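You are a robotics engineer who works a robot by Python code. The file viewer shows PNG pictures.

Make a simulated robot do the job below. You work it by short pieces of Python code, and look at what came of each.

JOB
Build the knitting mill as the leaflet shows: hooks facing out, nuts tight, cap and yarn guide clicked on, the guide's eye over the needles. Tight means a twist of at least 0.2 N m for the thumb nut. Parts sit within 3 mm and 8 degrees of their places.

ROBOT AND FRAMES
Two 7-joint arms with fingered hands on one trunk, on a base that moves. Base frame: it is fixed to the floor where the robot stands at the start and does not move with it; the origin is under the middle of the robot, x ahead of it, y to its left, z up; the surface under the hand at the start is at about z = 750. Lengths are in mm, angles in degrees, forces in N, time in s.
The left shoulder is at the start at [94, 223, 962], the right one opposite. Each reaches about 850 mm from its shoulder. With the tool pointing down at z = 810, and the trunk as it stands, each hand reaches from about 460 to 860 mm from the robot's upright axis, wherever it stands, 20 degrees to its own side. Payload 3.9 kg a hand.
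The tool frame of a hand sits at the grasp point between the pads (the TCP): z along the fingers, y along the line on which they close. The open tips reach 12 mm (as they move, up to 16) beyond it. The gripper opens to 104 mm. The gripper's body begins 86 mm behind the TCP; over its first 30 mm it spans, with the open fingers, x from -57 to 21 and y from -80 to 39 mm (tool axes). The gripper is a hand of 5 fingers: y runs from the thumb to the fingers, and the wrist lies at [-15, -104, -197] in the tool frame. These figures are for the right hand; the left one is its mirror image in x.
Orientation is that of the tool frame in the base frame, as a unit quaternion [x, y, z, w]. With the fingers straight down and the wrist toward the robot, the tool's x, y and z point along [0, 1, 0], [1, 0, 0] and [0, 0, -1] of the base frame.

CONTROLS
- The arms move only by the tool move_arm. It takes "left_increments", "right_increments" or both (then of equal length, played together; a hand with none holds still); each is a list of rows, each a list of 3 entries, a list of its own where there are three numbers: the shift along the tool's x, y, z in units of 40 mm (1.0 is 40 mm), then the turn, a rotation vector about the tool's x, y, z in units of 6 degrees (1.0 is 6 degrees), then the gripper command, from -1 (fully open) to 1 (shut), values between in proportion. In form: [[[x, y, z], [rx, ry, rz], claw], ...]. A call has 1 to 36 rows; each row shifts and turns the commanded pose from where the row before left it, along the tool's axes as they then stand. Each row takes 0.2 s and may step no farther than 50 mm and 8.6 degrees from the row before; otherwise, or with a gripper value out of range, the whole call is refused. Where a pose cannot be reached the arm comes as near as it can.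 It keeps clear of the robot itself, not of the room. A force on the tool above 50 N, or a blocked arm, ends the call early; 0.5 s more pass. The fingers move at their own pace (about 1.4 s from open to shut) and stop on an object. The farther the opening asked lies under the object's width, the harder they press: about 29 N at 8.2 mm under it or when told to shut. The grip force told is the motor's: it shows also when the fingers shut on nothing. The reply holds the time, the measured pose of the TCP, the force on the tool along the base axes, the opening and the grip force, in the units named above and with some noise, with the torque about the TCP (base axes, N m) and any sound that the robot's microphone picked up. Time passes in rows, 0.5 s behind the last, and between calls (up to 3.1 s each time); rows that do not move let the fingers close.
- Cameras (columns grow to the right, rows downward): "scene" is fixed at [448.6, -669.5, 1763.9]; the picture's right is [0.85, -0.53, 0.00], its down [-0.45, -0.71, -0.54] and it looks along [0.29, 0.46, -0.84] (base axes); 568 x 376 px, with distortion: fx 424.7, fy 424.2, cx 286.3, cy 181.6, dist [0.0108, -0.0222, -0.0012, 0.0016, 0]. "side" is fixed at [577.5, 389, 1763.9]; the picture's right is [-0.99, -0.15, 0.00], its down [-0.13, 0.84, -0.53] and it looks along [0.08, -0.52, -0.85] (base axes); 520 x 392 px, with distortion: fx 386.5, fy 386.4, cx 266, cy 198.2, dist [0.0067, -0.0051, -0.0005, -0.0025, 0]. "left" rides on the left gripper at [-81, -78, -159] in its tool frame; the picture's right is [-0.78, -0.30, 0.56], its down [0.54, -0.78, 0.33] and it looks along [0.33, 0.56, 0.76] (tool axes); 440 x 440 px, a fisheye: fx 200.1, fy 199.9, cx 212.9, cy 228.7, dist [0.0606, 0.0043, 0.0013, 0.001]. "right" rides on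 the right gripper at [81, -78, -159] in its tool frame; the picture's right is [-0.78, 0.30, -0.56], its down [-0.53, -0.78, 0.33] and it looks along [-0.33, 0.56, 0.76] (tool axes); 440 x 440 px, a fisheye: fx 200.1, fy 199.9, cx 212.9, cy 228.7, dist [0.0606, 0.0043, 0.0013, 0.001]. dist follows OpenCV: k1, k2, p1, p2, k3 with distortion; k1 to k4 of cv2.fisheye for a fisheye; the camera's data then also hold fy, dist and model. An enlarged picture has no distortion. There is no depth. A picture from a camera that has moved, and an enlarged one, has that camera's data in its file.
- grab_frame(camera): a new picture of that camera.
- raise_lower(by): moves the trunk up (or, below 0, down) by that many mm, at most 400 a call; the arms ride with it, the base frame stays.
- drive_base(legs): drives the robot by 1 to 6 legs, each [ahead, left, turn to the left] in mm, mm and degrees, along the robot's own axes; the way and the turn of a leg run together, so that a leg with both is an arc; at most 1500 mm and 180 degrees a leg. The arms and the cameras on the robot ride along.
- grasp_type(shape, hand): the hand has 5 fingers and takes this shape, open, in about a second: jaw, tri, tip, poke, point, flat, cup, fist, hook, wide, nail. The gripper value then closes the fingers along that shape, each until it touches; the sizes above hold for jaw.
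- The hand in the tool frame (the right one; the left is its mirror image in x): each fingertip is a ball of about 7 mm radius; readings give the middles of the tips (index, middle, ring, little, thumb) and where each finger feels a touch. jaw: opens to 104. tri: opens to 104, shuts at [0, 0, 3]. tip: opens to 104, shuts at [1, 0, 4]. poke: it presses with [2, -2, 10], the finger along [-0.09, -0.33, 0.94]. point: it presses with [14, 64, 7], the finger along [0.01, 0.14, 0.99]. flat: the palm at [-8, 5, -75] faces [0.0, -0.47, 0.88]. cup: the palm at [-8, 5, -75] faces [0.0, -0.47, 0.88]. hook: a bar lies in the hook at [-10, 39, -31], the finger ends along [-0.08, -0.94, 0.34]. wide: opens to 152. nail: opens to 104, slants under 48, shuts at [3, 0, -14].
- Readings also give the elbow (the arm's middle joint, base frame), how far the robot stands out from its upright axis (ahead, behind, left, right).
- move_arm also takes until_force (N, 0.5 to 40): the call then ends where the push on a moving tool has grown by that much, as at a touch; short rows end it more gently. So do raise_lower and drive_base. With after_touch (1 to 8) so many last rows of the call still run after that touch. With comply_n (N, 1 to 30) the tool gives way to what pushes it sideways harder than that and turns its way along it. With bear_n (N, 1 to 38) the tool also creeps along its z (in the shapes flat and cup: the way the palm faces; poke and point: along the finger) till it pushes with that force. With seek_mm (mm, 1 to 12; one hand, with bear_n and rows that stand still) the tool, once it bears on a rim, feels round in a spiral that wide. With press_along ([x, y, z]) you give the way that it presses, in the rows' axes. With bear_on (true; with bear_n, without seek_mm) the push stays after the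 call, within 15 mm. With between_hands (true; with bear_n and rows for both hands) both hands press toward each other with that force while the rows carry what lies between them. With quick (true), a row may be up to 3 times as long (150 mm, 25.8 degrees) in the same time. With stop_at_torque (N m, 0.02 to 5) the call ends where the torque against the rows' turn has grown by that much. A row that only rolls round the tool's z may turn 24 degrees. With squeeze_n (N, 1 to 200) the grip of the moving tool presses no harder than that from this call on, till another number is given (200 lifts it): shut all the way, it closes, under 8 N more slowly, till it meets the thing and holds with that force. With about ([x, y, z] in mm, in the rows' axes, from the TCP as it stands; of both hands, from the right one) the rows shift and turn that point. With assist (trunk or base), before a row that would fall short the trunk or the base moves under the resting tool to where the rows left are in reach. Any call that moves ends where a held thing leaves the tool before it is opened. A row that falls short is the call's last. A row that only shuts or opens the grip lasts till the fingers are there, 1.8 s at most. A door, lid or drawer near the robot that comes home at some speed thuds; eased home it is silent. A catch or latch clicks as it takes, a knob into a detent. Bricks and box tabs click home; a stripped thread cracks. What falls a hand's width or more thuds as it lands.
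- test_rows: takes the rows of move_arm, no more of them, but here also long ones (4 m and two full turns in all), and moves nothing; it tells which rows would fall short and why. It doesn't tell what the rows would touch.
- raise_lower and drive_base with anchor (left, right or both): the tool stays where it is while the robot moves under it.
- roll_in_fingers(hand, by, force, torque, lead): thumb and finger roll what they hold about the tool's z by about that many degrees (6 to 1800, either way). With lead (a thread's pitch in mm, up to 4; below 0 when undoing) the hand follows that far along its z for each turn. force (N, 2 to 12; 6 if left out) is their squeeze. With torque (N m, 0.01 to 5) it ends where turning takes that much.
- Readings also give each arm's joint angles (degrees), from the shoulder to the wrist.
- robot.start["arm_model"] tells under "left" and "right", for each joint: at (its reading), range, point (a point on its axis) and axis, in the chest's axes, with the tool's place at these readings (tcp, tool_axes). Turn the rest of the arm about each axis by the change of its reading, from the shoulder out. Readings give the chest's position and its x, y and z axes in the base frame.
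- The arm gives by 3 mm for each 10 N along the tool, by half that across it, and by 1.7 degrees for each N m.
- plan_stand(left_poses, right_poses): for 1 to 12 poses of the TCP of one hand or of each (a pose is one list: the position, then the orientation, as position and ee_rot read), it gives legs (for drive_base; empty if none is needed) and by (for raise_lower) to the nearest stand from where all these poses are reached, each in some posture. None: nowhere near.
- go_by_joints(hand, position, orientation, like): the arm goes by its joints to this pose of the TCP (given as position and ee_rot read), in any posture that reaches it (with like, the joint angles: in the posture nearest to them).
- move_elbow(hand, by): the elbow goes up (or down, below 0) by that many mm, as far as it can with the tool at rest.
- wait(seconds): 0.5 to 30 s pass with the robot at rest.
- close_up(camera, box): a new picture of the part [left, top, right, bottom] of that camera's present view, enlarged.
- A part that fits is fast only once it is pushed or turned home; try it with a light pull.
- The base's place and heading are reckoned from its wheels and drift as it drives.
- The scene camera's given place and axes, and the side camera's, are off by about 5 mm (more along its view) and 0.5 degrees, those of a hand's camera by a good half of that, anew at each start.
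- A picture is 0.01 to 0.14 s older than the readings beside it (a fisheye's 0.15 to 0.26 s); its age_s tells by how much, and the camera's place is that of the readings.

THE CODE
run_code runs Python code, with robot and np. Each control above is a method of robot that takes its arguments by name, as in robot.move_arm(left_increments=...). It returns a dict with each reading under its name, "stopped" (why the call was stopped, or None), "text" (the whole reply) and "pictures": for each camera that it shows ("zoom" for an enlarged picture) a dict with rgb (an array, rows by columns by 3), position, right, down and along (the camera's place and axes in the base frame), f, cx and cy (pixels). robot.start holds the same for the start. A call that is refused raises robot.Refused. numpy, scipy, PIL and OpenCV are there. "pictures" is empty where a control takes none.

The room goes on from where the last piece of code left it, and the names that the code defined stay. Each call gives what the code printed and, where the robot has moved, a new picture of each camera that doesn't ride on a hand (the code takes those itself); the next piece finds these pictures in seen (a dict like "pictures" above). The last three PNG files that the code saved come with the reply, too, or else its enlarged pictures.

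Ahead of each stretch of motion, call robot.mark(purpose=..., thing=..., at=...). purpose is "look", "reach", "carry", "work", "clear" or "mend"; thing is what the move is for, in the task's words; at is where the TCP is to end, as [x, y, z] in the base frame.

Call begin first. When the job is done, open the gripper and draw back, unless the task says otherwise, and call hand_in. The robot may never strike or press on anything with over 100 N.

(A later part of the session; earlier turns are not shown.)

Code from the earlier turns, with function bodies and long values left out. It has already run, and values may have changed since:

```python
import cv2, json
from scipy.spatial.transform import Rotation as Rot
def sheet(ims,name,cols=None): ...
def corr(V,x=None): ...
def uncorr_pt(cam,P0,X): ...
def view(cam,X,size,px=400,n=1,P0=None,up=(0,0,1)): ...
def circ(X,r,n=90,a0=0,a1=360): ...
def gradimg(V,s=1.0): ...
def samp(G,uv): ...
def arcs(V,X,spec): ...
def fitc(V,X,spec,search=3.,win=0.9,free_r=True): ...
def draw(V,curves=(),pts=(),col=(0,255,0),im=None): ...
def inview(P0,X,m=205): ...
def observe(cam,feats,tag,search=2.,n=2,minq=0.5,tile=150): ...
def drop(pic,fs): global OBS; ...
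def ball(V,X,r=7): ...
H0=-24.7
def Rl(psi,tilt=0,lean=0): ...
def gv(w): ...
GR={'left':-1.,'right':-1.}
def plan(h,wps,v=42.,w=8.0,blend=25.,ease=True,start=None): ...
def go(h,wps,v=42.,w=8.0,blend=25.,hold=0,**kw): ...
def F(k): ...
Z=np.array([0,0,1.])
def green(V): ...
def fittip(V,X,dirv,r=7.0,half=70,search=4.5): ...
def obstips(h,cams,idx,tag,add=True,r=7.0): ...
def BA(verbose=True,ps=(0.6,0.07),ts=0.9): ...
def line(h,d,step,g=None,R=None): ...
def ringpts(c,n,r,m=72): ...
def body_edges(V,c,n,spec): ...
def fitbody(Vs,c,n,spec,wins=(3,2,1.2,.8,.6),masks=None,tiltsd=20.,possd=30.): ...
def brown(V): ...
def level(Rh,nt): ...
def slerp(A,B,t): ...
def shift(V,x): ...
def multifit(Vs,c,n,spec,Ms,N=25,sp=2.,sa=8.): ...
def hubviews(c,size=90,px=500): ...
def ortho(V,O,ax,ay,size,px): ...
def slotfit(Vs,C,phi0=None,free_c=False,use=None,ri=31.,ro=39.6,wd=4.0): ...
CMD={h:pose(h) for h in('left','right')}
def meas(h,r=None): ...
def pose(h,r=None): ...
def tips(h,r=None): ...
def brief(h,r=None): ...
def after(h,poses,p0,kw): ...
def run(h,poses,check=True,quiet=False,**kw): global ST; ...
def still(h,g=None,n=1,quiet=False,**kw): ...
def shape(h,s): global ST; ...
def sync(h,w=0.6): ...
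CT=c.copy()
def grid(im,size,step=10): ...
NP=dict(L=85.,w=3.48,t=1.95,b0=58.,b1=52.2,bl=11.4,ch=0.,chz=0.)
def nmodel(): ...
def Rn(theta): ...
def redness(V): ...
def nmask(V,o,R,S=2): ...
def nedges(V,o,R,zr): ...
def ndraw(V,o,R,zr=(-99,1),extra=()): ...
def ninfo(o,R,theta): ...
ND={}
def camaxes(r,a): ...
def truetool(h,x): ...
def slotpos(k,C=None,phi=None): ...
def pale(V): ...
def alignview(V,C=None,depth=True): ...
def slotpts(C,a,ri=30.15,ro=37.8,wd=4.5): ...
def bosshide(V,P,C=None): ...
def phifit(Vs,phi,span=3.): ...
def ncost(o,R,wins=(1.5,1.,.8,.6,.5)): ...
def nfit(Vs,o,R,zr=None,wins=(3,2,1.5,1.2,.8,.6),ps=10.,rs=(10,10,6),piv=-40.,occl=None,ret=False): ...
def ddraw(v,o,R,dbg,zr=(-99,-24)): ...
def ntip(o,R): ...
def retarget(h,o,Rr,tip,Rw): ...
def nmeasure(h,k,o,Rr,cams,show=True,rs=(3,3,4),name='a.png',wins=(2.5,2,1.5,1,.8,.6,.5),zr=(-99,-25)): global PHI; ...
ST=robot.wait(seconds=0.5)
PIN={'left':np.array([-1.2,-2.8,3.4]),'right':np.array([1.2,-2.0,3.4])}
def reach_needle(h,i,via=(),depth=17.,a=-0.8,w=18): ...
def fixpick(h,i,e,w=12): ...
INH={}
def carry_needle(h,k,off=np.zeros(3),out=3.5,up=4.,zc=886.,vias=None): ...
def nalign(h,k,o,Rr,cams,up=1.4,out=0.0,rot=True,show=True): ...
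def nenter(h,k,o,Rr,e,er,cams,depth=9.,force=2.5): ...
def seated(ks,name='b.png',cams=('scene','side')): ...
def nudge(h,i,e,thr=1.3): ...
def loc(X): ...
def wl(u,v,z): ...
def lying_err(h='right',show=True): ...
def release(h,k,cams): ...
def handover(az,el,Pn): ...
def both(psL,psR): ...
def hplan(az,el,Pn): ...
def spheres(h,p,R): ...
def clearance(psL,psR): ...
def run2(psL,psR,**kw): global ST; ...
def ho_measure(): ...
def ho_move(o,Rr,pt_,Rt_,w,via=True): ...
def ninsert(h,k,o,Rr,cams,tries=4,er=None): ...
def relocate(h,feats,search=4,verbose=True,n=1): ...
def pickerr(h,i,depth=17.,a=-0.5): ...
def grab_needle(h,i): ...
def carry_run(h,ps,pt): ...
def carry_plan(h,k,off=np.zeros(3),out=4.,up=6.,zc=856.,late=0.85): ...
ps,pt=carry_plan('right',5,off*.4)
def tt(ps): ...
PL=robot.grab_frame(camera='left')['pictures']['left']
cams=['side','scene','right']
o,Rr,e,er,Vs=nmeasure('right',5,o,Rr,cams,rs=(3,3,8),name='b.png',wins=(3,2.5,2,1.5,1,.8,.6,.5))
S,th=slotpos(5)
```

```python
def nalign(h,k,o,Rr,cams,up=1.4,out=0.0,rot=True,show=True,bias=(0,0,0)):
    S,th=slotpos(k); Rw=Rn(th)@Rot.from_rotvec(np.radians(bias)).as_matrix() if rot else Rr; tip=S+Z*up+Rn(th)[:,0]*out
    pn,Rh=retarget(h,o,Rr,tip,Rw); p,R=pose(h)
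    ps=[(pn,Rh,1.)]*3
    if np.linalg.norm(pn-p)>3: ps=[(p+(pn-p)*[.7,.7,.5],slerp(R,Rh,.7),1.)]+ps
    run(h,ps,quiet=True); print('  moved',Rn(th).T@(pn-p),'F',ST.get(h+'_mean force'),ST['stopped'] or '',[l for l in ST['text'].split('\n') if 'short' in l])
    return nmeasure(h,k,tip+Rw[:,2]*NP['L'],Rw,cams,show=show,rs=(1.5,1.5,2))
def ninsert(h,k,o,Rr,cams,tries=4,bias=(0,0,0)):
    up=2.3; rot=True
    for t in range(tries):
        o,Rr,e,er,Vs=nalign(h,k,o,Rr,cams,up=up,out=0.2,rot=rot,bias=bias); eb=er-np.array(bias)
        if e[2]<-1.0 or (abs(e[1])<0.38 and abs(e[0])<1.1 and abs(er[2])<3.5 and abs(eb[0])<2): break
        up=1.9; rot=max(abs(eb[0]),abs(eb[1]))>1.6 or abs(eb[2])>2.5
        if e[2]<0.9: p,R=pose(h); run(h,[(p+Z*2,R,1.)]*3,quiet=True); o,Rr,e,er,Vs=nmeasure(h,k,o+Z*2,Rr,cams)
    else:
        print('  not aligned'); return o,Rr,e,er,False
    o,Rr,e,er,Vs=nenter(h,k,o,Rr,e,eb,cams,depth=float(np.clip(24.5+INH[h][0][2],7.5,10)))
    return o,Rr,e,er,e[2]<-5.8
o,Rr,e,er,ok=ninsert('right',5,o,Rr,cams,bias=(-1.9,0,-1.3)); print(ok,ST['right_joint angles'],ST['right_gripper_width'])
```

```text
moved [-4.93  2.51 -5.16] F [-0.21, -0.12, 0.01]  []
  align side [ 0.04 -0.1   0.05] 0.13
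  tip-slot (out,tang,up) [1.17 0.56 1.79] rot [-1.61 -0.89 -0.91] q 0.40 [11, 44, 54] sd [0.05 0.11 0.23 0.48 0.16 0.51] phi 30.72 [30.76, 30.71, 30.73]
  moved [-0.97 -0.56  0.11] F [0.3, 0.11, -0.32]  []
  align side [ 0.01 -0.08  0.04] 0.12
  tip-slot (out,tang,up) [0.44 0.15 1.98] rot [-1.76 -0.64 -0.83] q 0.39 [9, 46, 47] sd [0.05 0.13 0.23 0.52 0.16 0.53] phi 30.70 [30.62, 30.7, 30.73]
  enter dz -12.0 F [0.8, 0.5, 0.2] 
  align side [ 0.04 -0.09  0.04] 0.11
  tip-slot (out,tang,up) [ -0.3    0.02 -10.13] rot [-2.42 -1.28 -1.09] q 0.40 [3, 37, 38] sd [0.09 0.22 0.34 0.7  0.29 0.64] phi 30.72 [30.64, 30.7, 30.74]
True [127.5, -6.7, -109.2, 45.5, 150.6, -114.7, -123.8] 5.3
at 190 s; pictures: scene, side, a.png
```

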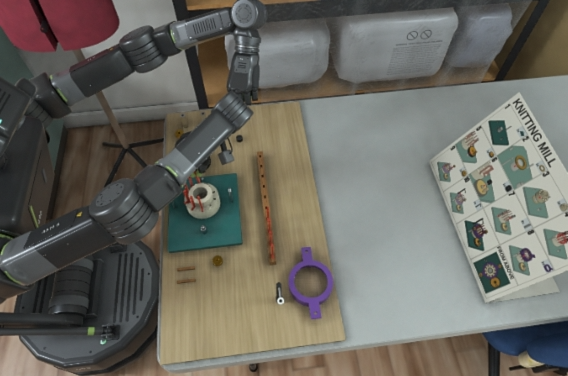

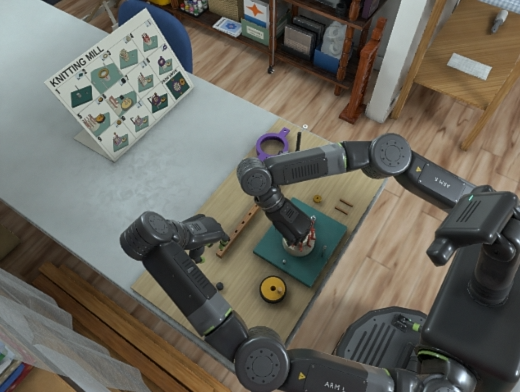

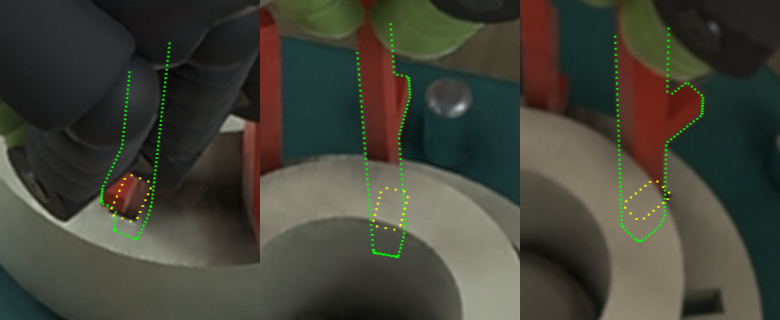

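```python
good=release('right',5,cams)
assert good
def reach_plan(h,i,w=18):
    o,Rr=ND[i]; g=o+Rr@np.array([-0.5,0,-16.5])-Rl(0)@PIN[h]; p,R=pose(h); psi=(np.degrees(np.arctan2(R[1,1],R[0,1]))-H0+20)%360-20
    Rm=lambda t:Rot.from_rotvec(-Z*np.radians(psi*t)).as_matrix()@R
    wp=[(np.r_[p[:2],898],Rm(min(.2,8/psi)),gv(14)),(np.r_[(p+(g-p)*.25)[:2],906],Rm(.4),gv(w)),(np.r_[(p+(g-p)*.7)[:2],900],Rm(.8),gv(w)),(g+Z*42,Rl(0),gv(w)),(g,Rl(0),gv(w))]
    ps=[(p+Z*7,R,GR[h])]; ps+=plan(h,wp,v=36,w=8.2,blend=22,start=ps[0][:2]); return ps+ps[-1:]*2,g
psR,g=reach_plan('right',6); psL=plan('left',[(wl(610,215,895),Rl(-60),gv(40))],v=20,w=5,blend=15)
psL,psR=both(psL,psR); cl=clearance(psL,psR); print(len(psR),cl.min()); assert cl.min()>20
robot.mark(purpose='reach',thing='needle',at=g.tolist())
run2(psL,psR); print(ST['left_elbow'])
e,pt_=pickerr('right',6,depth=16.5)
xl,_=relocate('left',['cap','wheel','pin','stud1','cylon','nutR'],search=3)
sheet([shift(view('left',CT+Z*3,130,450,1),xl),view('side',CT+Z*3,130,450,1)],'b.png')
```

```text
right t 192.0 p [566.2 -54.2 882.6] psi 179.1 z [-2.6  0.4] F [-0.1, -0.2, 0.8] [-0.08, 0.02, -0.03] T [0.03, 0.01, 0.0] w 12.3 gf 0.0 []
   meas-cmd [-2.06  0.23  1.27] [-0.1   0.21  0.12] rows 3
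  align side [ 0.   -0.06  0.03] 0.08
  tip-slot (out,tang,up) [  1.01   0.42 -29.03] rot [-0.03 -0.94 -1.32] q 0.29 [0, 51, 31] sd [0.13 0.21 0.29 0.27 0.2  0.8 ] phi 30.74 [32.31, 30.73, 30.74]
  released True
27 67.0
left t 198.4 p [735.7  66.  894.9] psi -60.1 z [0.1 0. ] F [0.5, 1.3, 0.3] [-0.16, -0.09, -0.18] T [-0.01, -0.03, 0.04] w 40.4 gf 0.0 []
right t 198.4 p [ 678.3 -216.6  831.6] psi 0.0 z [-0.2  0.4] F [0.7, 1.1, 0.1] [0.09, 0.02, -0.05] T [-0.03, 0.0, 0.0] w 17.6 gf 0.1 []
[583.2, 410.2, 983.9]
  pinch error (hook,thick,up) [ 1.67 -1.52 -0.83] q 0.62 true-cmd [-2.05 -0.97 -0.8 ]
reloc ['cap', 'wheel', 'stud1', 'cylon'] [ 0.05 -0.89 -1.36 -0.26 -0.12  0.09] at TCP [ 0.48 -1.47 -0.84] res 6.9 cam in tool [ -83.16  -77.65 -161.7 ] [0.33 0.56 0.76]
at 198 s; pictures: scene, side, c.png, a.png, b.png
```

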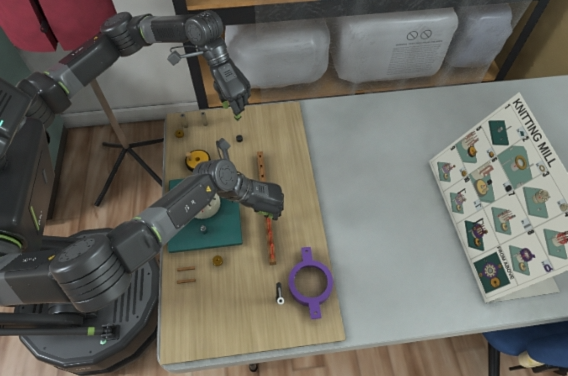

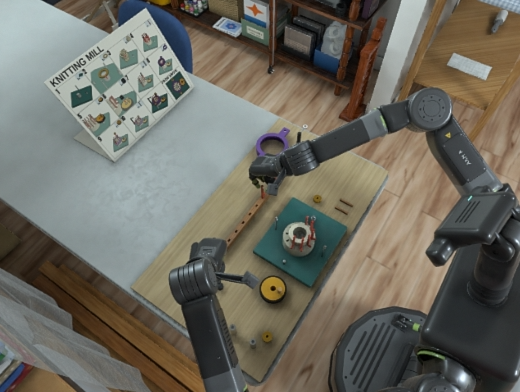

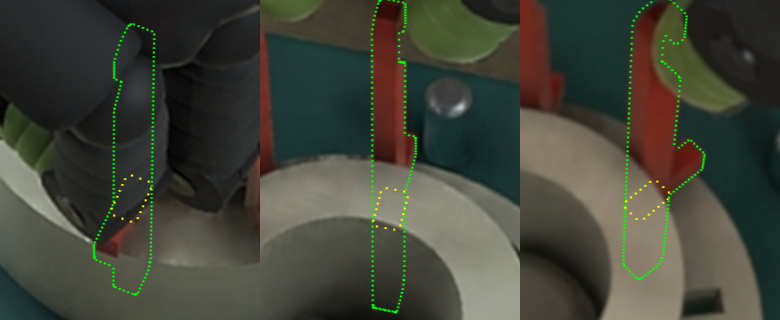

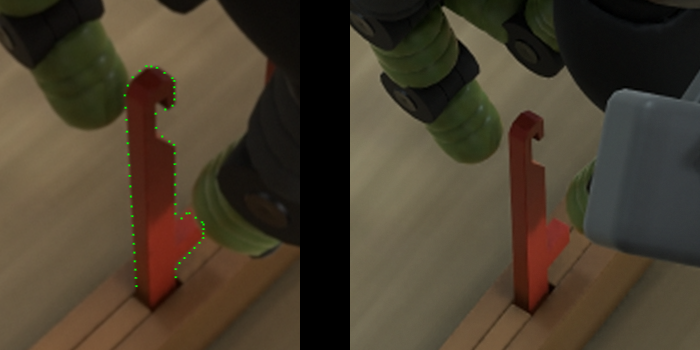

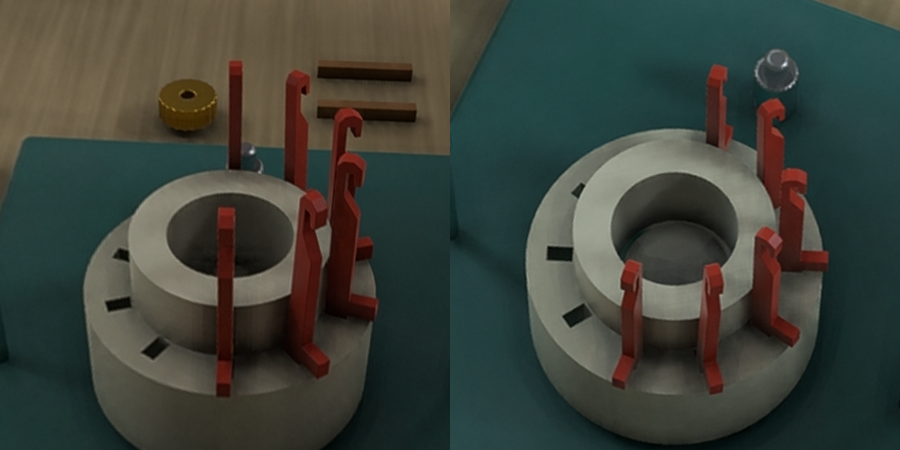

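```python
RELF=['stud2','nutR','ring','wheel','rh1','cylon','cap']
def fetch(h,i,k,e):
    nudge(h,i,e,1.0); off=grab_needle(h,i)
    o_t,R_t=INH[h]; yaw=np.degrees(Rot.from_matrix((Rl(0).T@Rn(-90)).T@R_t).as_rotvec())[2]
    INH[h]=(o_t,R_t@Rot.from_rotvec(Z*np.radians(np.clip(yaw,-2,5)*.6-yaw)).as_matrix())
    ps,pt=carry_plan(h,k,off*.4,late=.92); return carry_run(h,ps,pt)
o,Rr=fetch('right',6,4,e)
cams=['left','side','scene','right']
o,Rr,e,er,Vs=nmeasure('right',4,o,Rr,cams,rs=(3,3,8),name='b.png',wins=(5,4,3,2.5,2,1.5,1,.8,.6,.5))
```

```text
right t 200.9 p [ 679.9 -214.7  834. ] psi 0.1 z [-0.2  0.4] F [-1.4, 0.3, 0.4] [-0.11, 0.04, -0.12] T [-0.01, -0.03, 0.01] w 0.2 gf 8.1 ['right_touch: [[1.2, 1.8, 3.1], -, -, -, [-0.2, -1.1, 3.5]]']
   meas-cmd [-1.41  0.21  0.72] [0.39 0.25 0.11] rows 2
  in rack top [ 680.06 -216.66  848.63] tip [ 676.99 -213.37  763.05] rot(about hook,thick,up) [-2.74  1.26  4.89] q 0.43 [15, 30, 11, 51]
  in hand top [ -1.56   1.22 -15.34] tip [ 0.16 -2.53 70.26] [1.7, 6.9, 4.5] [0.2, -6.9, 3.3]
  rows 23 clear 90.0
right t 205.7 p [589.4 -68.1 894.2] psi 142.6 z [-0.2  2.8] F [0.1, 0.6, -0.2] [-0.49, 0.01, -0.06] T [-0.02, 0.0, 0.02] w 0.2 gf 7.6 ['right_touch: [[1.6, 1.6, 3.5], -, -, -, [1.0, -2.6, 2.8]]']
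   meas-cmd [ 0.41 -0.67 -0.27] [0.03 0.06 0.11] rows 23
  elbow [370.4, -262.3, 1020.2] [116.8, 6.2, -82.1, 54.5, 133.2, -101.2, -85.3]
  align scene [-0.01 -0.02 -0.01] 0.04
  tip-slot (out,tang,up) [ 5.31 -3.16  3.51] rot [-1.81 -0.45  0.82] q 0.38 [87, 40, 0, 46] sd [0.04 0.11 0.12 0.27 0.13 0.65] phi 30.77 [30.85, 30.78, 30.67, 30.75]
at 206 s; pictures: scene, side, b.png
```

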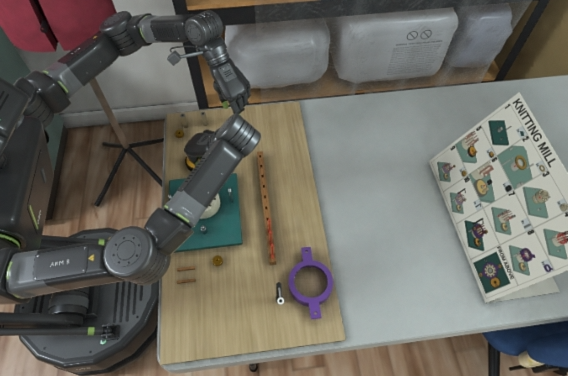

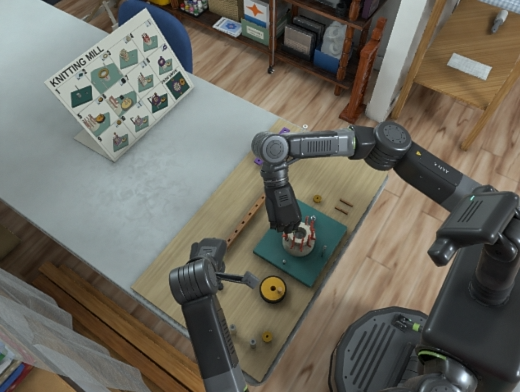

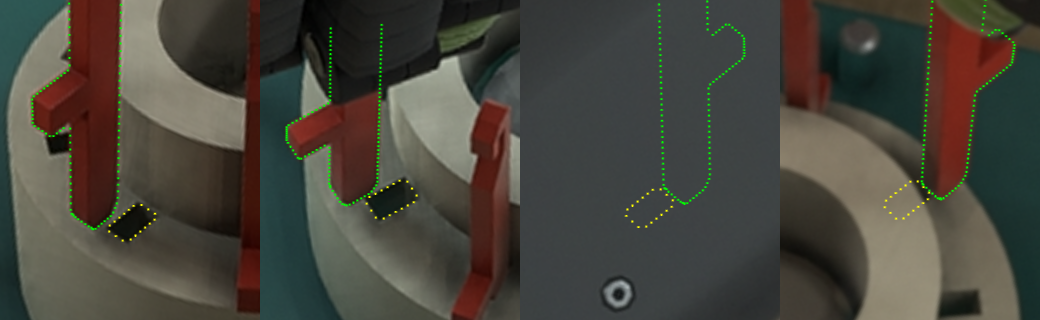

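```python
cams=['left','side','right']
o,Rr,e,er,ok=ninsert('right',4,o,Rr,cams); print(ok)
if ok: good=release('right',4,cams)
```

```text
moved [-4.52  0.88 -1.17] F [-0.07, 0.18, 0.14]  []
  tip-slot (out,tang,up) [-0.4   0.13  2.68] rot [-0.02 -0.2  -0.82] q 0.52 [84, 48, 35] sd [0.04 0.11 0.13 0.31 0.15 0.61] phi 30.70 [30.61, 30.63, 30.75]
  enter dz -11.8 F [0.5, -0.2, 0.7] 
  tip-slot (out,tang,up) [-0.37  0.45 -7.95] rot [-0.37 -0.51 -0.88] q 0.38 [60, 4, 30] sd [0.07 0.2  0.22 1.34 0.42 0.84] phi 30.74 [30.66, 30.73, 30.77]
True
right t 210.0 p [584.  -68.  880.1] psi 141.8 z [-1.6  4.1] F [0.3, 0.3, 0.4] [-0.04, 0.14, -0.15] T [0.01, -0.01, -0.01] w 6.3 gf 0.1 []
   meas-cmd [-0.94  0.93 -1.37] [ 0.01  0.15 -0.34] rows 3
  tip-slot (out,tang,up) [ -1.61  -1.25 -29.07] rot [-0.98  0.64 -1.81] q 0.35 [68, 12, 27] sd [0.11 0.25 0.13 0.28 0.15 0.96] phi 30.81 [30.84, 33.06, 30.76]
  released True
at 210 s; pictures: scene, side, a.png, c.png
```

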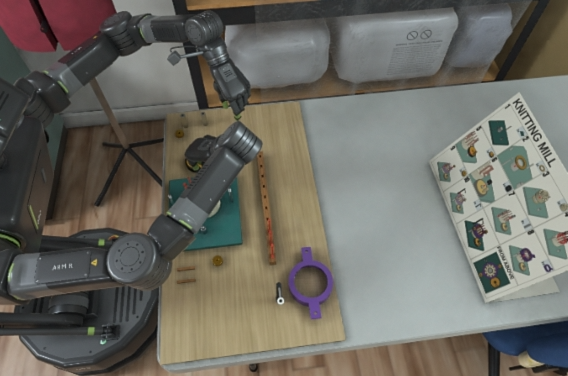

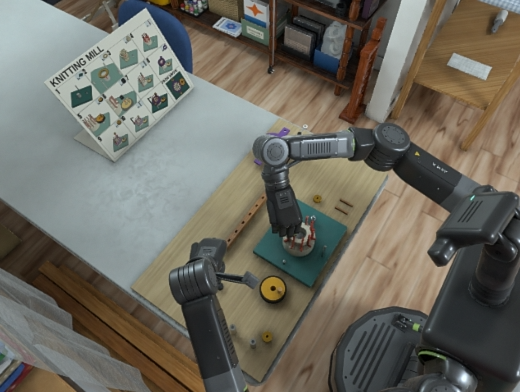

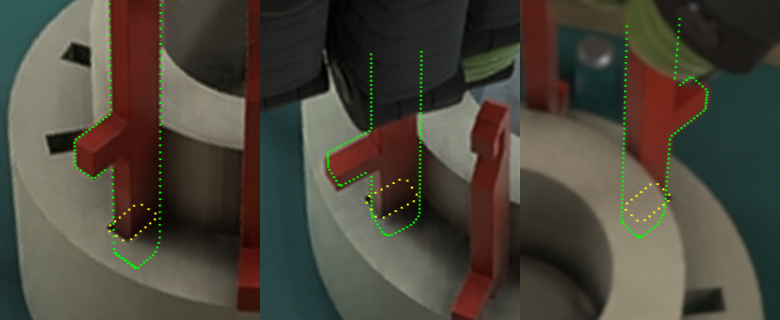

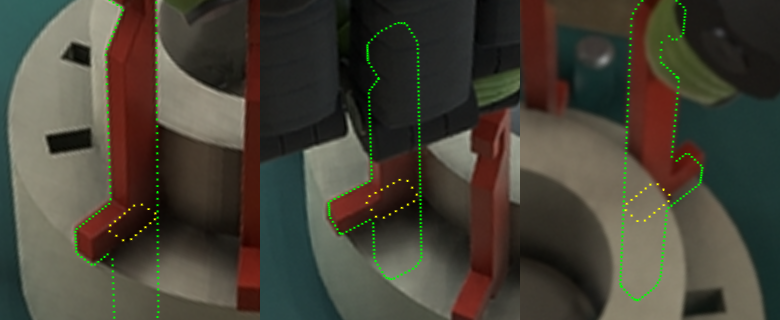

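```python
CMD['right']=(CMD['right'][0]+[-1.2,-0.3,-0.8],CMD['right'][1])
def reach_r(i):
    ps,g=reach_plan('right',i); cl=clearance([(*pose('left'),0)]*len(ps),ps); assert cl.min()>20
    robot.mark(purpose='reach',thing='needle',at=g.tolist()); run('right',ps)
    return pickerr('right',i,depth=16.5)
e,pt_=reach_r(7)
assert np.abs(e).max()<4
o,Rr=fetch('right',7,3,e)
cams=['left','side','scene','right']
o,Rr,e,er,Vs=nmeasure('right',3,o,Rr,cams,rs=(3,3,8),name='b.png',wins=(5,4,3,2.5,2,1.5,1,.8,.6,.5))
```

```text
right t 215.1 p [ 664.5 -244.8  831. ] psi 0.2 z [-0.2  0. ] F [-0.3, -0.9, -0.5] [-0.09, -0.37, -0.16] T [-0.03, -0.01, -0.01] w 16.0 gf 0.0 []
   meas-cmd [-0.66  1.95 -1.05] [0.03 0.16 0.2 ] rows 23
  pinch error (hook,thick,up) [-1.63 -1.77 -0.86] q 0.63 true-cmd [-0.94  2.21 -0.82]
right t 218.0 p [ 666.9 -248.6  832.3] psi 0.2 z [-0.2  0. ] F [-0.7, 0.2, -0.9] [-0.2, 0.16, -0.16] T [0.01, -0.01, -0.02] w 0.0 gf 7.5 ['right_touch: [[1.5, 1.5, 4.5], -, -, -, [1.6, -3.0, 3.7]]']
   meas-cmd [ 0.78  0.37 -0.56] [0.03 0.16 0.2 ] rows 2
  in rack top [ 665.87 -246.23  846.78] tip [ 662.96 -244.9   761.14] rot(about hook,thick,up) [-2.14  0.09  4.79] q 0.51 [40, 42, 4, 45]
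  in hand top [  1.59  -1.09 -14.28] tip [ 1.54 -3.98 71.38] [1.2, 4.8, 3.7] [0.6, -9.6, 2.7]
  rows 19 clear 113.0
right t 222.2 p [596.4 -87.4 897.5] psi 106.7 z [0.  1.7] F [0.6, 0.3, -0.4] [-0.36, -0.26, -0.09] T [0.01, 0.02, -0.02] w 0.0 gf 8.0 ['right_touch: [[1.9, 1.6, 3.7], -, -, -, [1.1, -3.4, 3.7]]']
   meas-cmd [0.32 0.75 1.7 ] [-0.19  0.23 -0.06] rows 19
  elbow [325.5, -327.5, 1031.0] [119.3, 19.7, -85.7, 72.9, 129.4, -77.5, -53.1]
  align left [-0.02 -0.29  0.56] 0.53
  align scene [ 0.01 -0.01 -0.  ] 0.02
  tip-slot (out,tang,up) [ 3.34 -1.4   7.19] rot [-2.4   0.82  0.63] q 0.39 [74, 47, 0, 65] sd [0.04 0.07 0.1  0.22 0.14 0.7 ] phi 30.74 [30.75, 30.79, 31.75, 30.7]
at 222 s; pictures: scene, side, a.png, b.png
```

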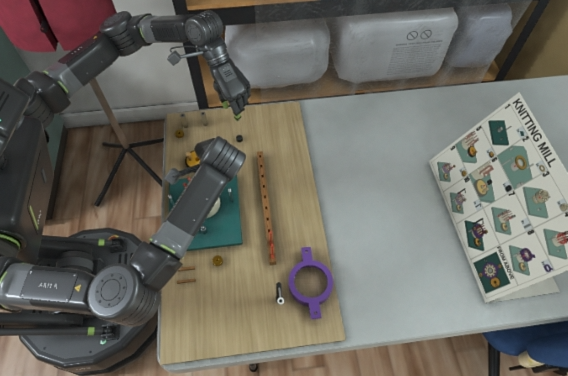

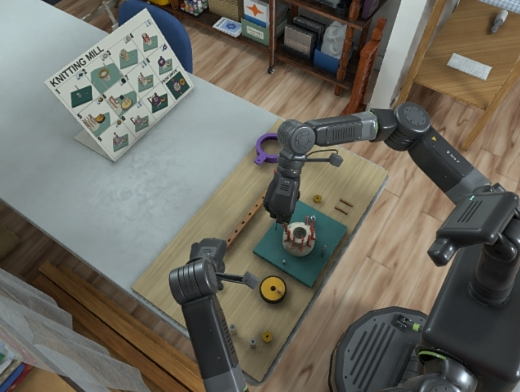

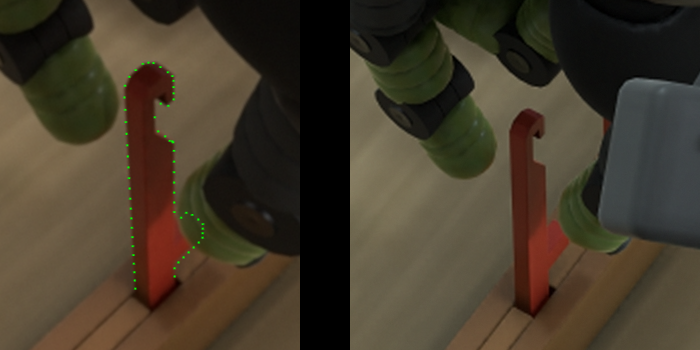

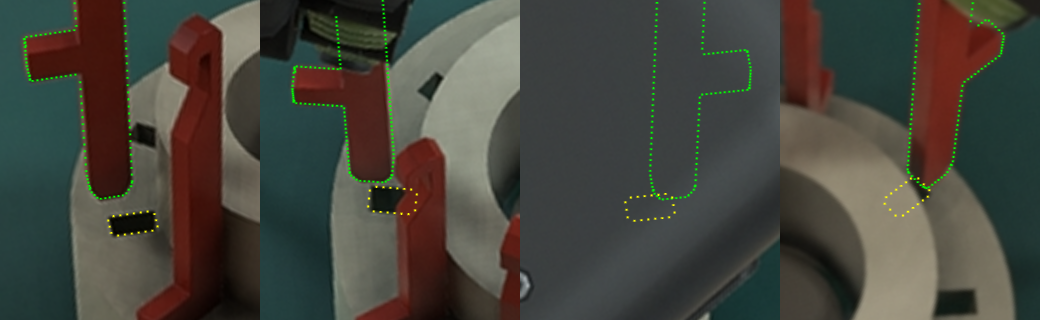

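```python
cams=['left','side','right']
o,Rr,e,er,ok=ninsert('right',3,o,Rr,cams); print(ok)
if ok: good=release('right',3,cams)
```

```text
moved [-4.13 -1.58 -4.82] F [0.11, 0.02, -0.05]  []
  align left [-0.01 -0.28  0.6 ] 0.53
  tip-slot (out,tang,up) [ 0.72 -0.52  2.1 ] rot [-0.04 -0.21  0.03] q 0.49 [70, 46, 52] sd [0.04 0.08 0.12 0.27 0.17 0.71] phi 30.76 [30.7, 30.87, 30.75]
  moved [-0.52  0.52 -0.2 ] F [0.31, 0.43, -0.14]  []
  tip-slot (out,tang,up) [1.09 0.53 2.  ] rot [ 0.25 -0.41 -0.1 ] q 0.47 [64, 46, 53] sd [0.04 0.07 0.11 0.23 0.17 0.68] phi 30.71 [30.44, 30.88, 30.76]
  moved [-0.89 -0.53 -0.1 ] F [-0.45, -0.05, 0.0]  []
  align left [-0.04 -0.35  0.52] 0.55
  tip-slot (out,tang,up) [-0.21  0.21  1.67] rot [ 0.25 -0.38 -0.92] q 0.48 [70, 40, 50] sd [0.04 0.08 0.11 0.29 0.19 0.68] phi 30.79 [30.72, 30.79, 30.79]
  enter dz -1.3 F [-0.3, -0.2, 2.8] stopped in row 4 (right hand): the force on the tool changed by as much as was asked; the commanded pose now lies on the row's line, as far along as the tool got
  align left [-0.04 -0.33  0.38] 0.53
  tip-slot (out,tang,up) [-0.31 -5.1   0.65] rot [-4.59 -0.7  -4.52] q 0.54 [87, 44, 49] sd [0.04 0.09 0.09 0.25 0.15 0.7 ] phi 30.53 [30.59, 30.52, 30.5]
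False
at 226 s; pictures: scene, side, a.png
```

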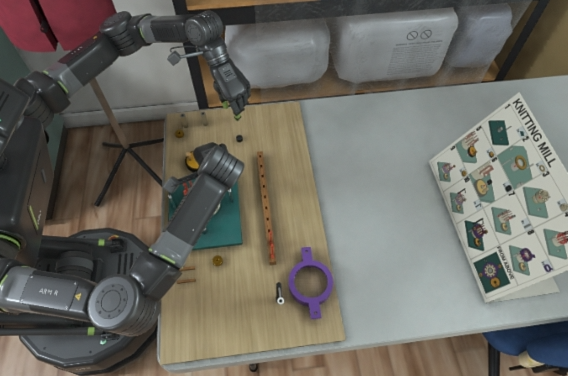

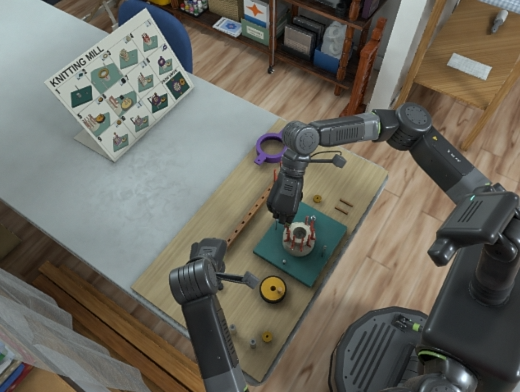

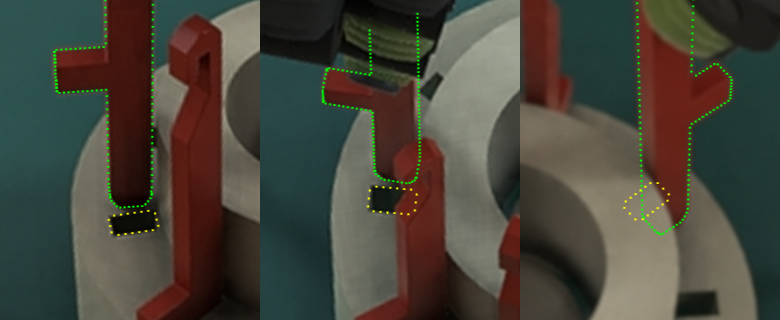

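```python
robot.mark(purpose='mend',thing='needle',at=(pose('right')[0]-Z*9).tolist())
p,R=pose('right'); run('right',[(p+Z*3,R,1.)]*3)
o,Rr,e,er,Vs=nmeasure('right',3,o+Z*2.5,Rr,cams,rs=(3,3,4),name='b.png',wins=(4,3,2.5,2,1.5,1,.8,.6,.5))
x,dT=relocate('right',RELF,search=3,verbose=False); pt_,Rt_=truetool('right',x); INH['right']=(Rt_.T@(o-pt_),Rt_.T@Rr); print(INH['right'],ST['right_fingertips'])
```

```text
right t 227.2 p [592.3 -90.8 890. ] psi 106.7 z [1.2 4.2] F [0.3, 0.4, -0.2] [-0.04, -0.06, 0.04] T [0.0, -0.02, 0.02] w 0.0 gf 8.1 ['right_touch: [[1.1, 1.9, 4.4], -, -, -, [0.7, -1.7, 4.1]]']
   meas-cmd [ 1.79 -1.47 -2.36] [-0.08  0.05  0.  ] rows 3
  align left [-0.06 -0.36  0.56] 0.53
  tip-slot (out,tang,up) [ 0.44 -4.78  1.86] rot [-4.4  -0.51 -6.48] q 0.55 [116, 34, 57] sd [0.04 0.08 0.1  0.22 0.13 0.69] phi 30.57 [30.44, 30.52, 30.61]
(array([  1.96,   3.15, -14.82]), array([[-1.  , -0.07, -0.  ],
       [-0.07,  0.99,  0.15],
       [-0.01,  0.15, -0.99]])) [[0.9, 5.8, 4.7], [-9.6, -1.9, -58.1], [-25.1, -3.8, -64.5], [-37.0, -5.8, -71.4], [1.8, -7.9, 3.3]]
at 227 s; pictures: scene, side, b.png
```

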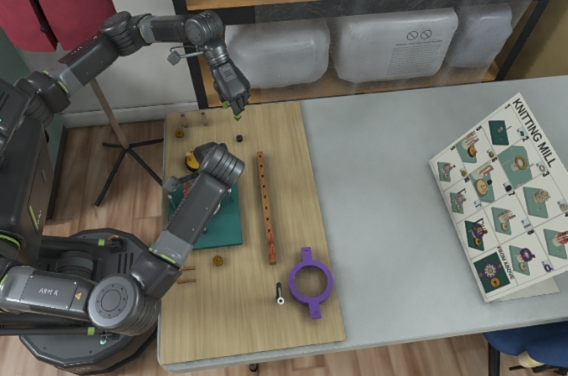

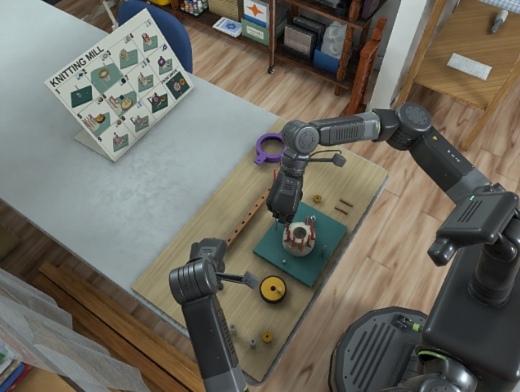

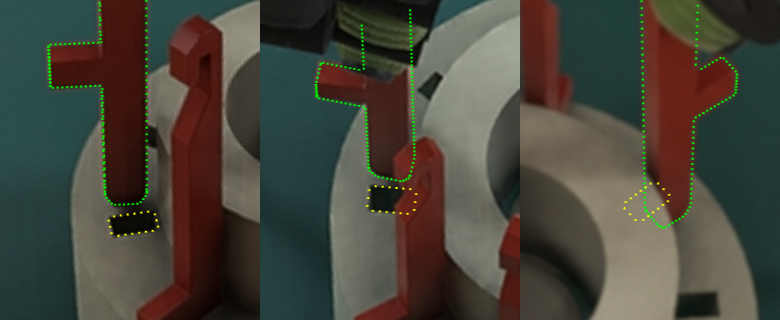

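```python
def nenter(h,k,o,Rr,e,er,cams,depth=9.,force=2.0):
    S,th=slotpos(k); p,R=pose(h)
    R2=Rot.from_rotvec(-Z*np.radians(np.clip(er[2]*.6,-2,2))).as_matrix()@R
    lat=Rn(th)@np.array([-e[0]*.7,-e[1]*.7,0]); tipv=ntip(o,Rr)-p; lat=lat+tipv-R2@R.T@tipv
    D=e[2]+depth; ds=[d for d in np.r_[np.arange(1.2,e[2]+2,1.2),np.arange(e[2]+3,D-1,2.5)]]+[D]; ps=[(p+lat-Z*d,R2,1.) for d in ds]
    run(h,ps,until_force=force,quiet=True); stopped=ST['stopped']; dz=(CMD[h][0]-p)[2]
    print('  enter dz %.1f'%dz,'F',ST[h+'_wrist_force'],(stopped or '')[:40])
    if stopped: still(h,None,1,quiet=True)
    return nmeasure(h,k,S+Z*(NP['L']+max(e[2]+dz,-depth)),Rn(th),cams,rs=(1.5,1.5,2),wins=(3,2.5,2,1.5,1,.8,.6,.5))
robot.mark(purpose='carry',thing='needle',at=(pose('right')[0]-Z*11).tolist())
o,Rr,e,er,ok=ninsert('right',3,o,Rr,cams); print(ok)
if ok: good=release('right',3,cams)
```

```text
moved [ 0.22 -0.78  0.56] F [-0.11, 0.0, 0.52]  []
  align left [-0.04 -0.32  0.51] 0.54
  tip-slot (out,tang,up) [-0.12  1.71  3.59] rot [0.55 0.24 0.27] q 0.48 [65, 45, 55] sd [0.04 0.09 0.11 0.34 0.18 0.77] phi 30.56 [30.45, 30.56, 30.57]
  moved [ 0.32 -1.71 -1.69] F [0.27, 0.22, 0.39]  []
  align left [-0.06 -0.32  0.49] 0.54
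  tip-slot (out,tang,up) [0.11 0.57 1.81] rot [ 1.96 -0.16  5.22] q 0.48 [58, 93, 49] sd [0.03 0.08 0.1  0.27 0.14 0.62] phi 30.61 [30.55, 30.64, 30.61]
  moved [0.08 1.82 0.17] F [0.01, -0.17, -0.01]  []
  align left [-0.05 -0.34  0.47] 0.56
  tip-slot (out,tang,up) [ 0.14 -0.04  1.24] rot [ 0.05 -0.44 -0.45] q 0.38 [64, 12, 52] sd [0.05 0.09 0.11 0.3  0.21 0.74] phi 30.56 [30.55, 30.7, 30.51]
  enter dz -10.9 F [0.5, -0.8, 0.3] 
  align left [-0.02 -0.35  0.54] 0.54
  tip-slot (out,tang,up) [ 0.05 -0.18 -8.75] rot [-0.43  0.14 -0.25] q 0.46 [51, 28, 45] sd [0.05 0.11 0.13 0.46 0.26 0.77] phi 30.56 [30.58, 30.61, 30.53]
True
right t 233.2 p [592.  -88.9 878.7] psi 108.0 z [0.9 6.8] F [0.4, 0.3, 0.1] [0.2, 0.19, 0.11] T [-0.02, -0.01, 0.0] w 9.0 gf 0.1 []
   meas-cmd [ 1.04  1.12 -1.77] [ 0.06 -0.08 -0.11] rows 3
  align left [-0.03 -0.33  0.56] 0.55
  tip-slot (out,tang,up) [  0.2    0.66 -27.43] rot [ 1.15 -1.05  1.02] q 0.29 [40, 26, 50] sd [0.08 0.16 0.11 0.26 0.18 0.97] phi 30.58 [30.68, 30.7, 30.54]
  released True
at 233 s; pictures: scene, side, a.png, c.png
```

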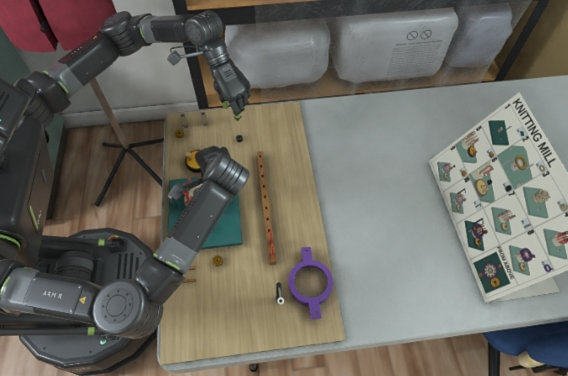

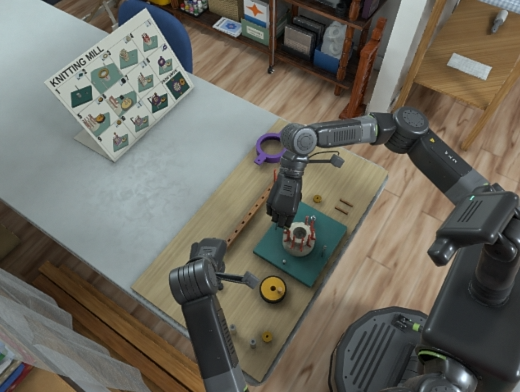

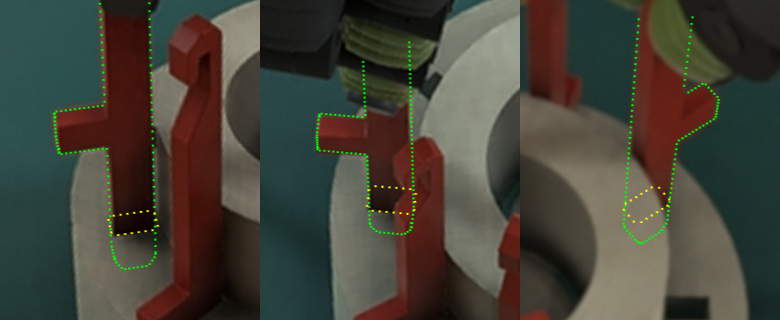

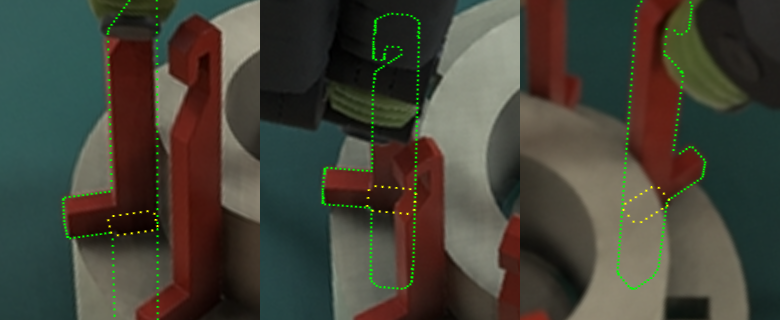

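```python
sync('right',0.4)
def fetch(h,i,k,e):
    nudge(h,i,e,1.3); off=grab_needle(h,i)
    o_t,R_t=INH[h]; yaw=np.degrees(Rot.from_matrix((Rl(0).T@Rn(-90)).T@R_t).as_rotvec())[2]
    pv=o_t-R_t[:,2]*17; R2=R_t@Rot.from_rotvec(np.radians([-1.8,0,np.clip(yaw,-2,5)*.6-yaw])).as_matrix(); INH[h]=(pv+R2[:,2]*17,R2)
    ps,pt=carry_plan(h,k,off*.4,late=.95); return carry_run(h,ps,pt)
e,pt_=reach_r(8)
assert np.abs(e).max()<4
o,Rr=fetch('right',8,2,e)
cams=['left','side','scene','right']
o,Rr,e,er,Vs=nmeasure('right',2,o,Rr,cams,rs=(3,3,8),name='b.png',wins=(5,4,3,2.5,2,1.5,1,.8,.6,.5))
```

```text
right t 237.3 p [ 651.4 -278.3  831. ] psi 0.3 z [-0.2  0.1] F [0.1, 0.7, 0.2] [0.2, 0.16, -0.17] T [-0.04, -0.02, 0.0] w 18.3 gf 0.0 []
   meas-cmd [ 0.43 -0.76 -1.39] [0.13 0.22 0.3 ] rows 19
  pinch error (hook,thick,up) [ 1.32 -0.43 -1.62] q 0.67 true-cmd [-0.94 -1.01 -1.62]
right t 240.1 p [ 651.  -277.6  831.8] psi 0.3 z [-0.2  0.1] F [1.1, 0.3, 0.6] [0.29, -0.07, 0.72] T [0.02, 0.01, -0.05] w 3.4 gf 7.7 ['right_touch: [[2.4, 3.1, 2.9], -, -, -, [0.9, -0.7, 3.3]]']
   meas-cmd [-0.95 -1.06 -2.21] [0.13 0.22 0.3 ] rows 2
  in rack top [ 652.46 -277.37  846.49] tip [ 648.4  -276.61  760.89] rot(about hook,thick,up) [-2.69 -0.62  2.32] q 0.42 [28, 26, 3, 49]
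  in hand top [  0.69   1.41 -14.13] tip [-0.57 -2.07 71.49] [1.6, 7.5, 2.3] [0.6, -6.9, 3.3]
  rows 16 clear 149.0
right t 243.5 p [ 585.  -112.3  894.7] psi 72.1 z [2.1 3.6] F [-0.3, 0.2, 0.4] [0.31, -0.01, 0.21] T [-0.02, 0.02, 0.01] w 3.5 gf 8.0 ['right_touch: [[0.7, 2.9, 2.6], -, -, -, [0.8, -1.0, 3.2]]']
   meas-cmd [-0.15 -0.79 -1.63] [-0.05 -0.    0.  ] rows 16
  elbow [261.5, -373.9, 1048.2] [124.3, 33.1, -92.3, 94.5, 114.3, -55.8, -12.8]
  align left [-0.07 -0.38  0.47] 0.55
  align scene [-0.03 -0.11 -0.07] 0.16
  tip-slot (out,tang,up) [4.45 0.42 5.98] rot [-0.36  0.44  5.82] q 0.39 [63, 18, 52, 50] sd [0.04 0.05 0.09 0.19 0.13 0.61] phi 30.35 [27.62, 0.0, 30.29, 30.58]
at 244 s; pictures: scene, side, a.png, b.png
```

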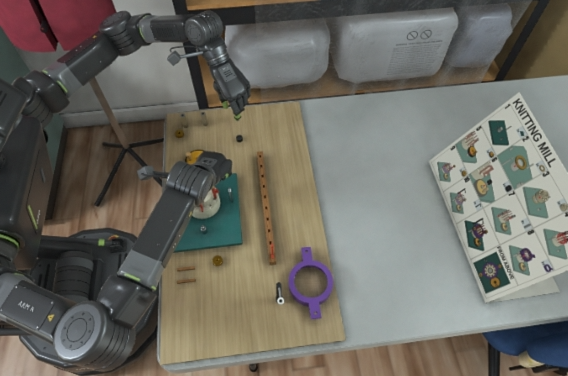

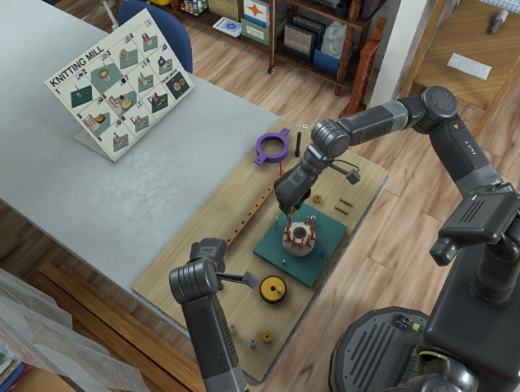

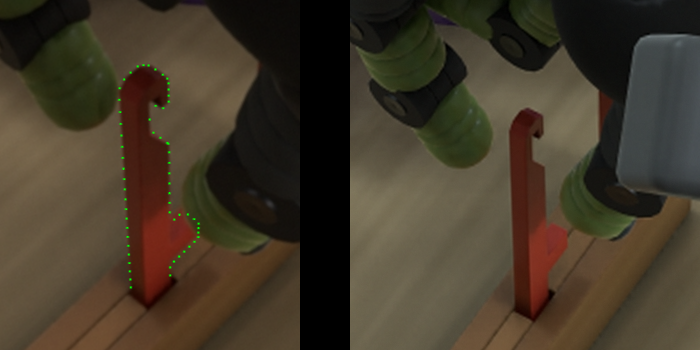

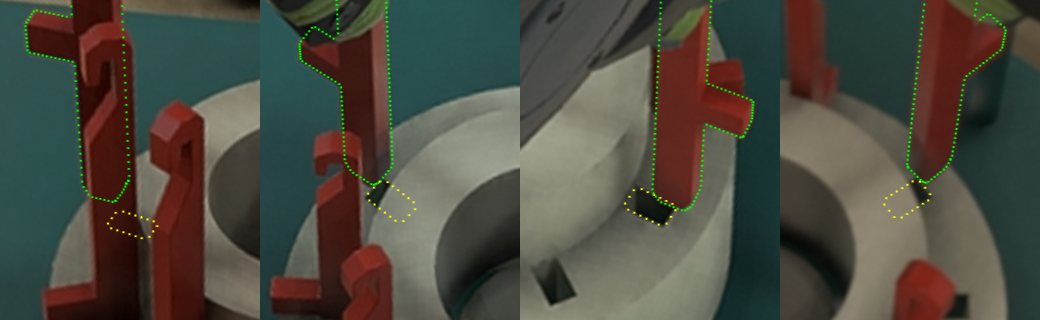

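```python
import inspect
cams=['scene','right','side']
o,Rr,e,er,Vs=nmeasure('right',2,o,Rr,cams,name='b.png')
```

```text
  align scene [-0.03 -0.09 -0.06] 0.15
  tip-slot (out,tang,up) [4.42 0.46 5.61] rot [-0.41  0.64  5.37] q 0.37 [51, 50, 28] sd [0.05 0.05 0.16 0.19 0.19 0.66] phi 30.36 [30.28, 30.6, 0.0]
at 244 s; pictures: b.png
```

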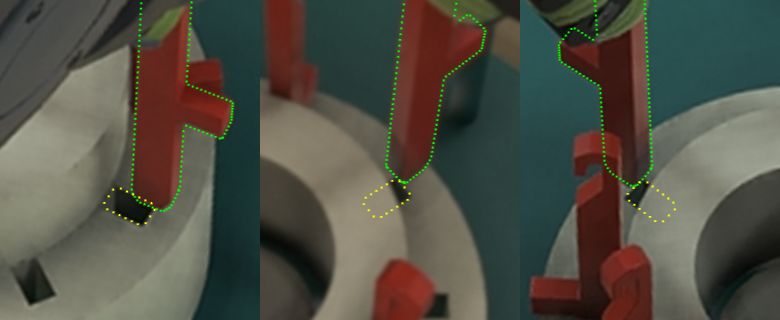

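```python
S,th=slotpos(2)
robot.mark(purpose='carry',thing='needle',at=(pose('right')[0]-Z*15).tolist())
o,Rr,e,er,ok=ninsert('right',2,o,Rr,cams)
print(ok)
if ok: release('right',2,cams)
brief('right')
```

```text
moved [-5.12 -0.95 -3.32] F [-0.01, 0.04, -0.42]  []
  align scene [-0.06 -0.12 -0.08] 0.27
  tip-slot (out,tang,up) [ 0.5  -0.37  2.83] rot [ 0.21  0.16 -1.05] q 0.44 [62, 39, 31] sd [0.05 0.06 0.16 0.2  0.18 0.6 ] phi 30.44 [30.43, 30.56, 0.0]
  enter dz -12.8 F [0.5, -0.8, 1.0] 
  align scene [-0.   -0.12 -0.07] 0.2
  tip-slot (out,tang,up) [ -0.39   0.11 -10.75] rot [-0.29  0.17 -1.2 ] q 0.43 [53, 31, 11] sd [0.06 0.11 0.16 0.41 0.35 0.73] phi 30.34 [30.33, 30.62, 0.0]
True
right t 248.4 p [ 580.2 -109.9  880.1] psi 67.2 z [2.9 3.2] F [-0.7, -0.7, -0.4] [0.01, -0.04, -0.04] T [0.0, 0.02, 0.02] w 12.7 gf 0.0 []
   meas-cmd [-0.4  -1.49 -0.08] [-0.08  0.26 -0.11] rows 3
  align scene [-0.   -0.12 -0.07] 0.17
  tip-slot (out,tang,up) [ -0.08  -0.13 -28.23] rot [-0.64  0.12  0.42] q 0.35 [35, 37, 33] sd [0.09 0.16 0.21 0.21 0.16 0.95] phi 30.27 [30.26, 30.58, 0.0]
  released True
right t 248.4 p [ 580.2 -109.9  880.1] psi 67.2 z [2.9 3.2] F [-0.7, -0.7, -0.4] [0.01, -0.04, -0.04] T [0.0, 0.02, 0.02] w 12.7 gf 0.0 []
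at 248 s; pictures: scene, side, a.png, c.png
```

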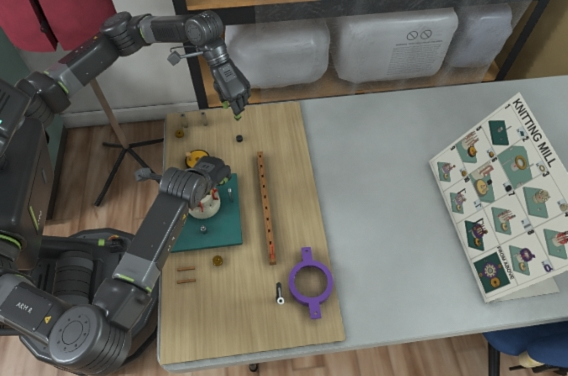

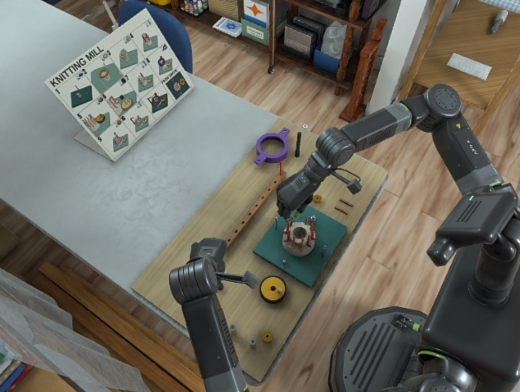

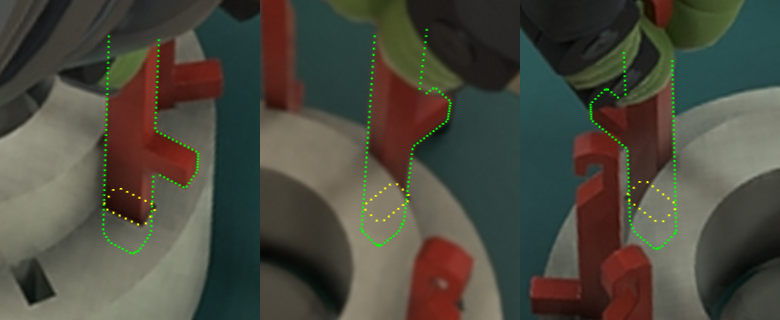

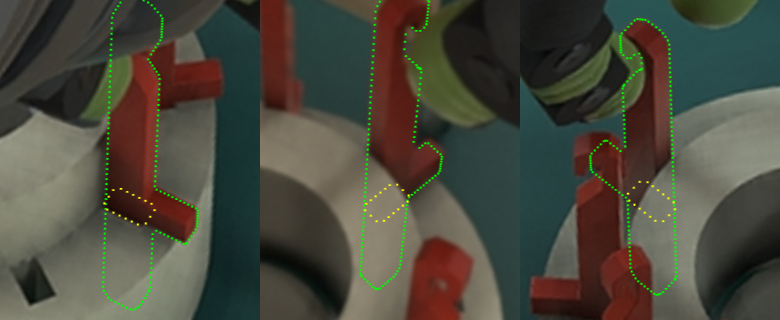

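```python
e,pt_=reach_r(9)
print(e)
```

```text
right t 251.6 p [ 635.3 -309.   832.3] psi 0.4 z [-0.5 -0.1] F [0.2, 0.5, -0.3] [-0.07, 0.15, -0.33] T [-0.03, -0.02, 0.0] w 19.4 gf 0.0 []
   meas-cmd [-1.38 -0.63  0.15] [-0.05  0.51  0.36] rows 14
  pinch error (hook,thick,up) [ 0.8  -1.04 -0.62] q 0.58 true-cmd [-1.27 -0.28 -0.6 ]
[ 0.8  -1.04 -0.62]
at 252 s; pictures: scene, side, a.png
```

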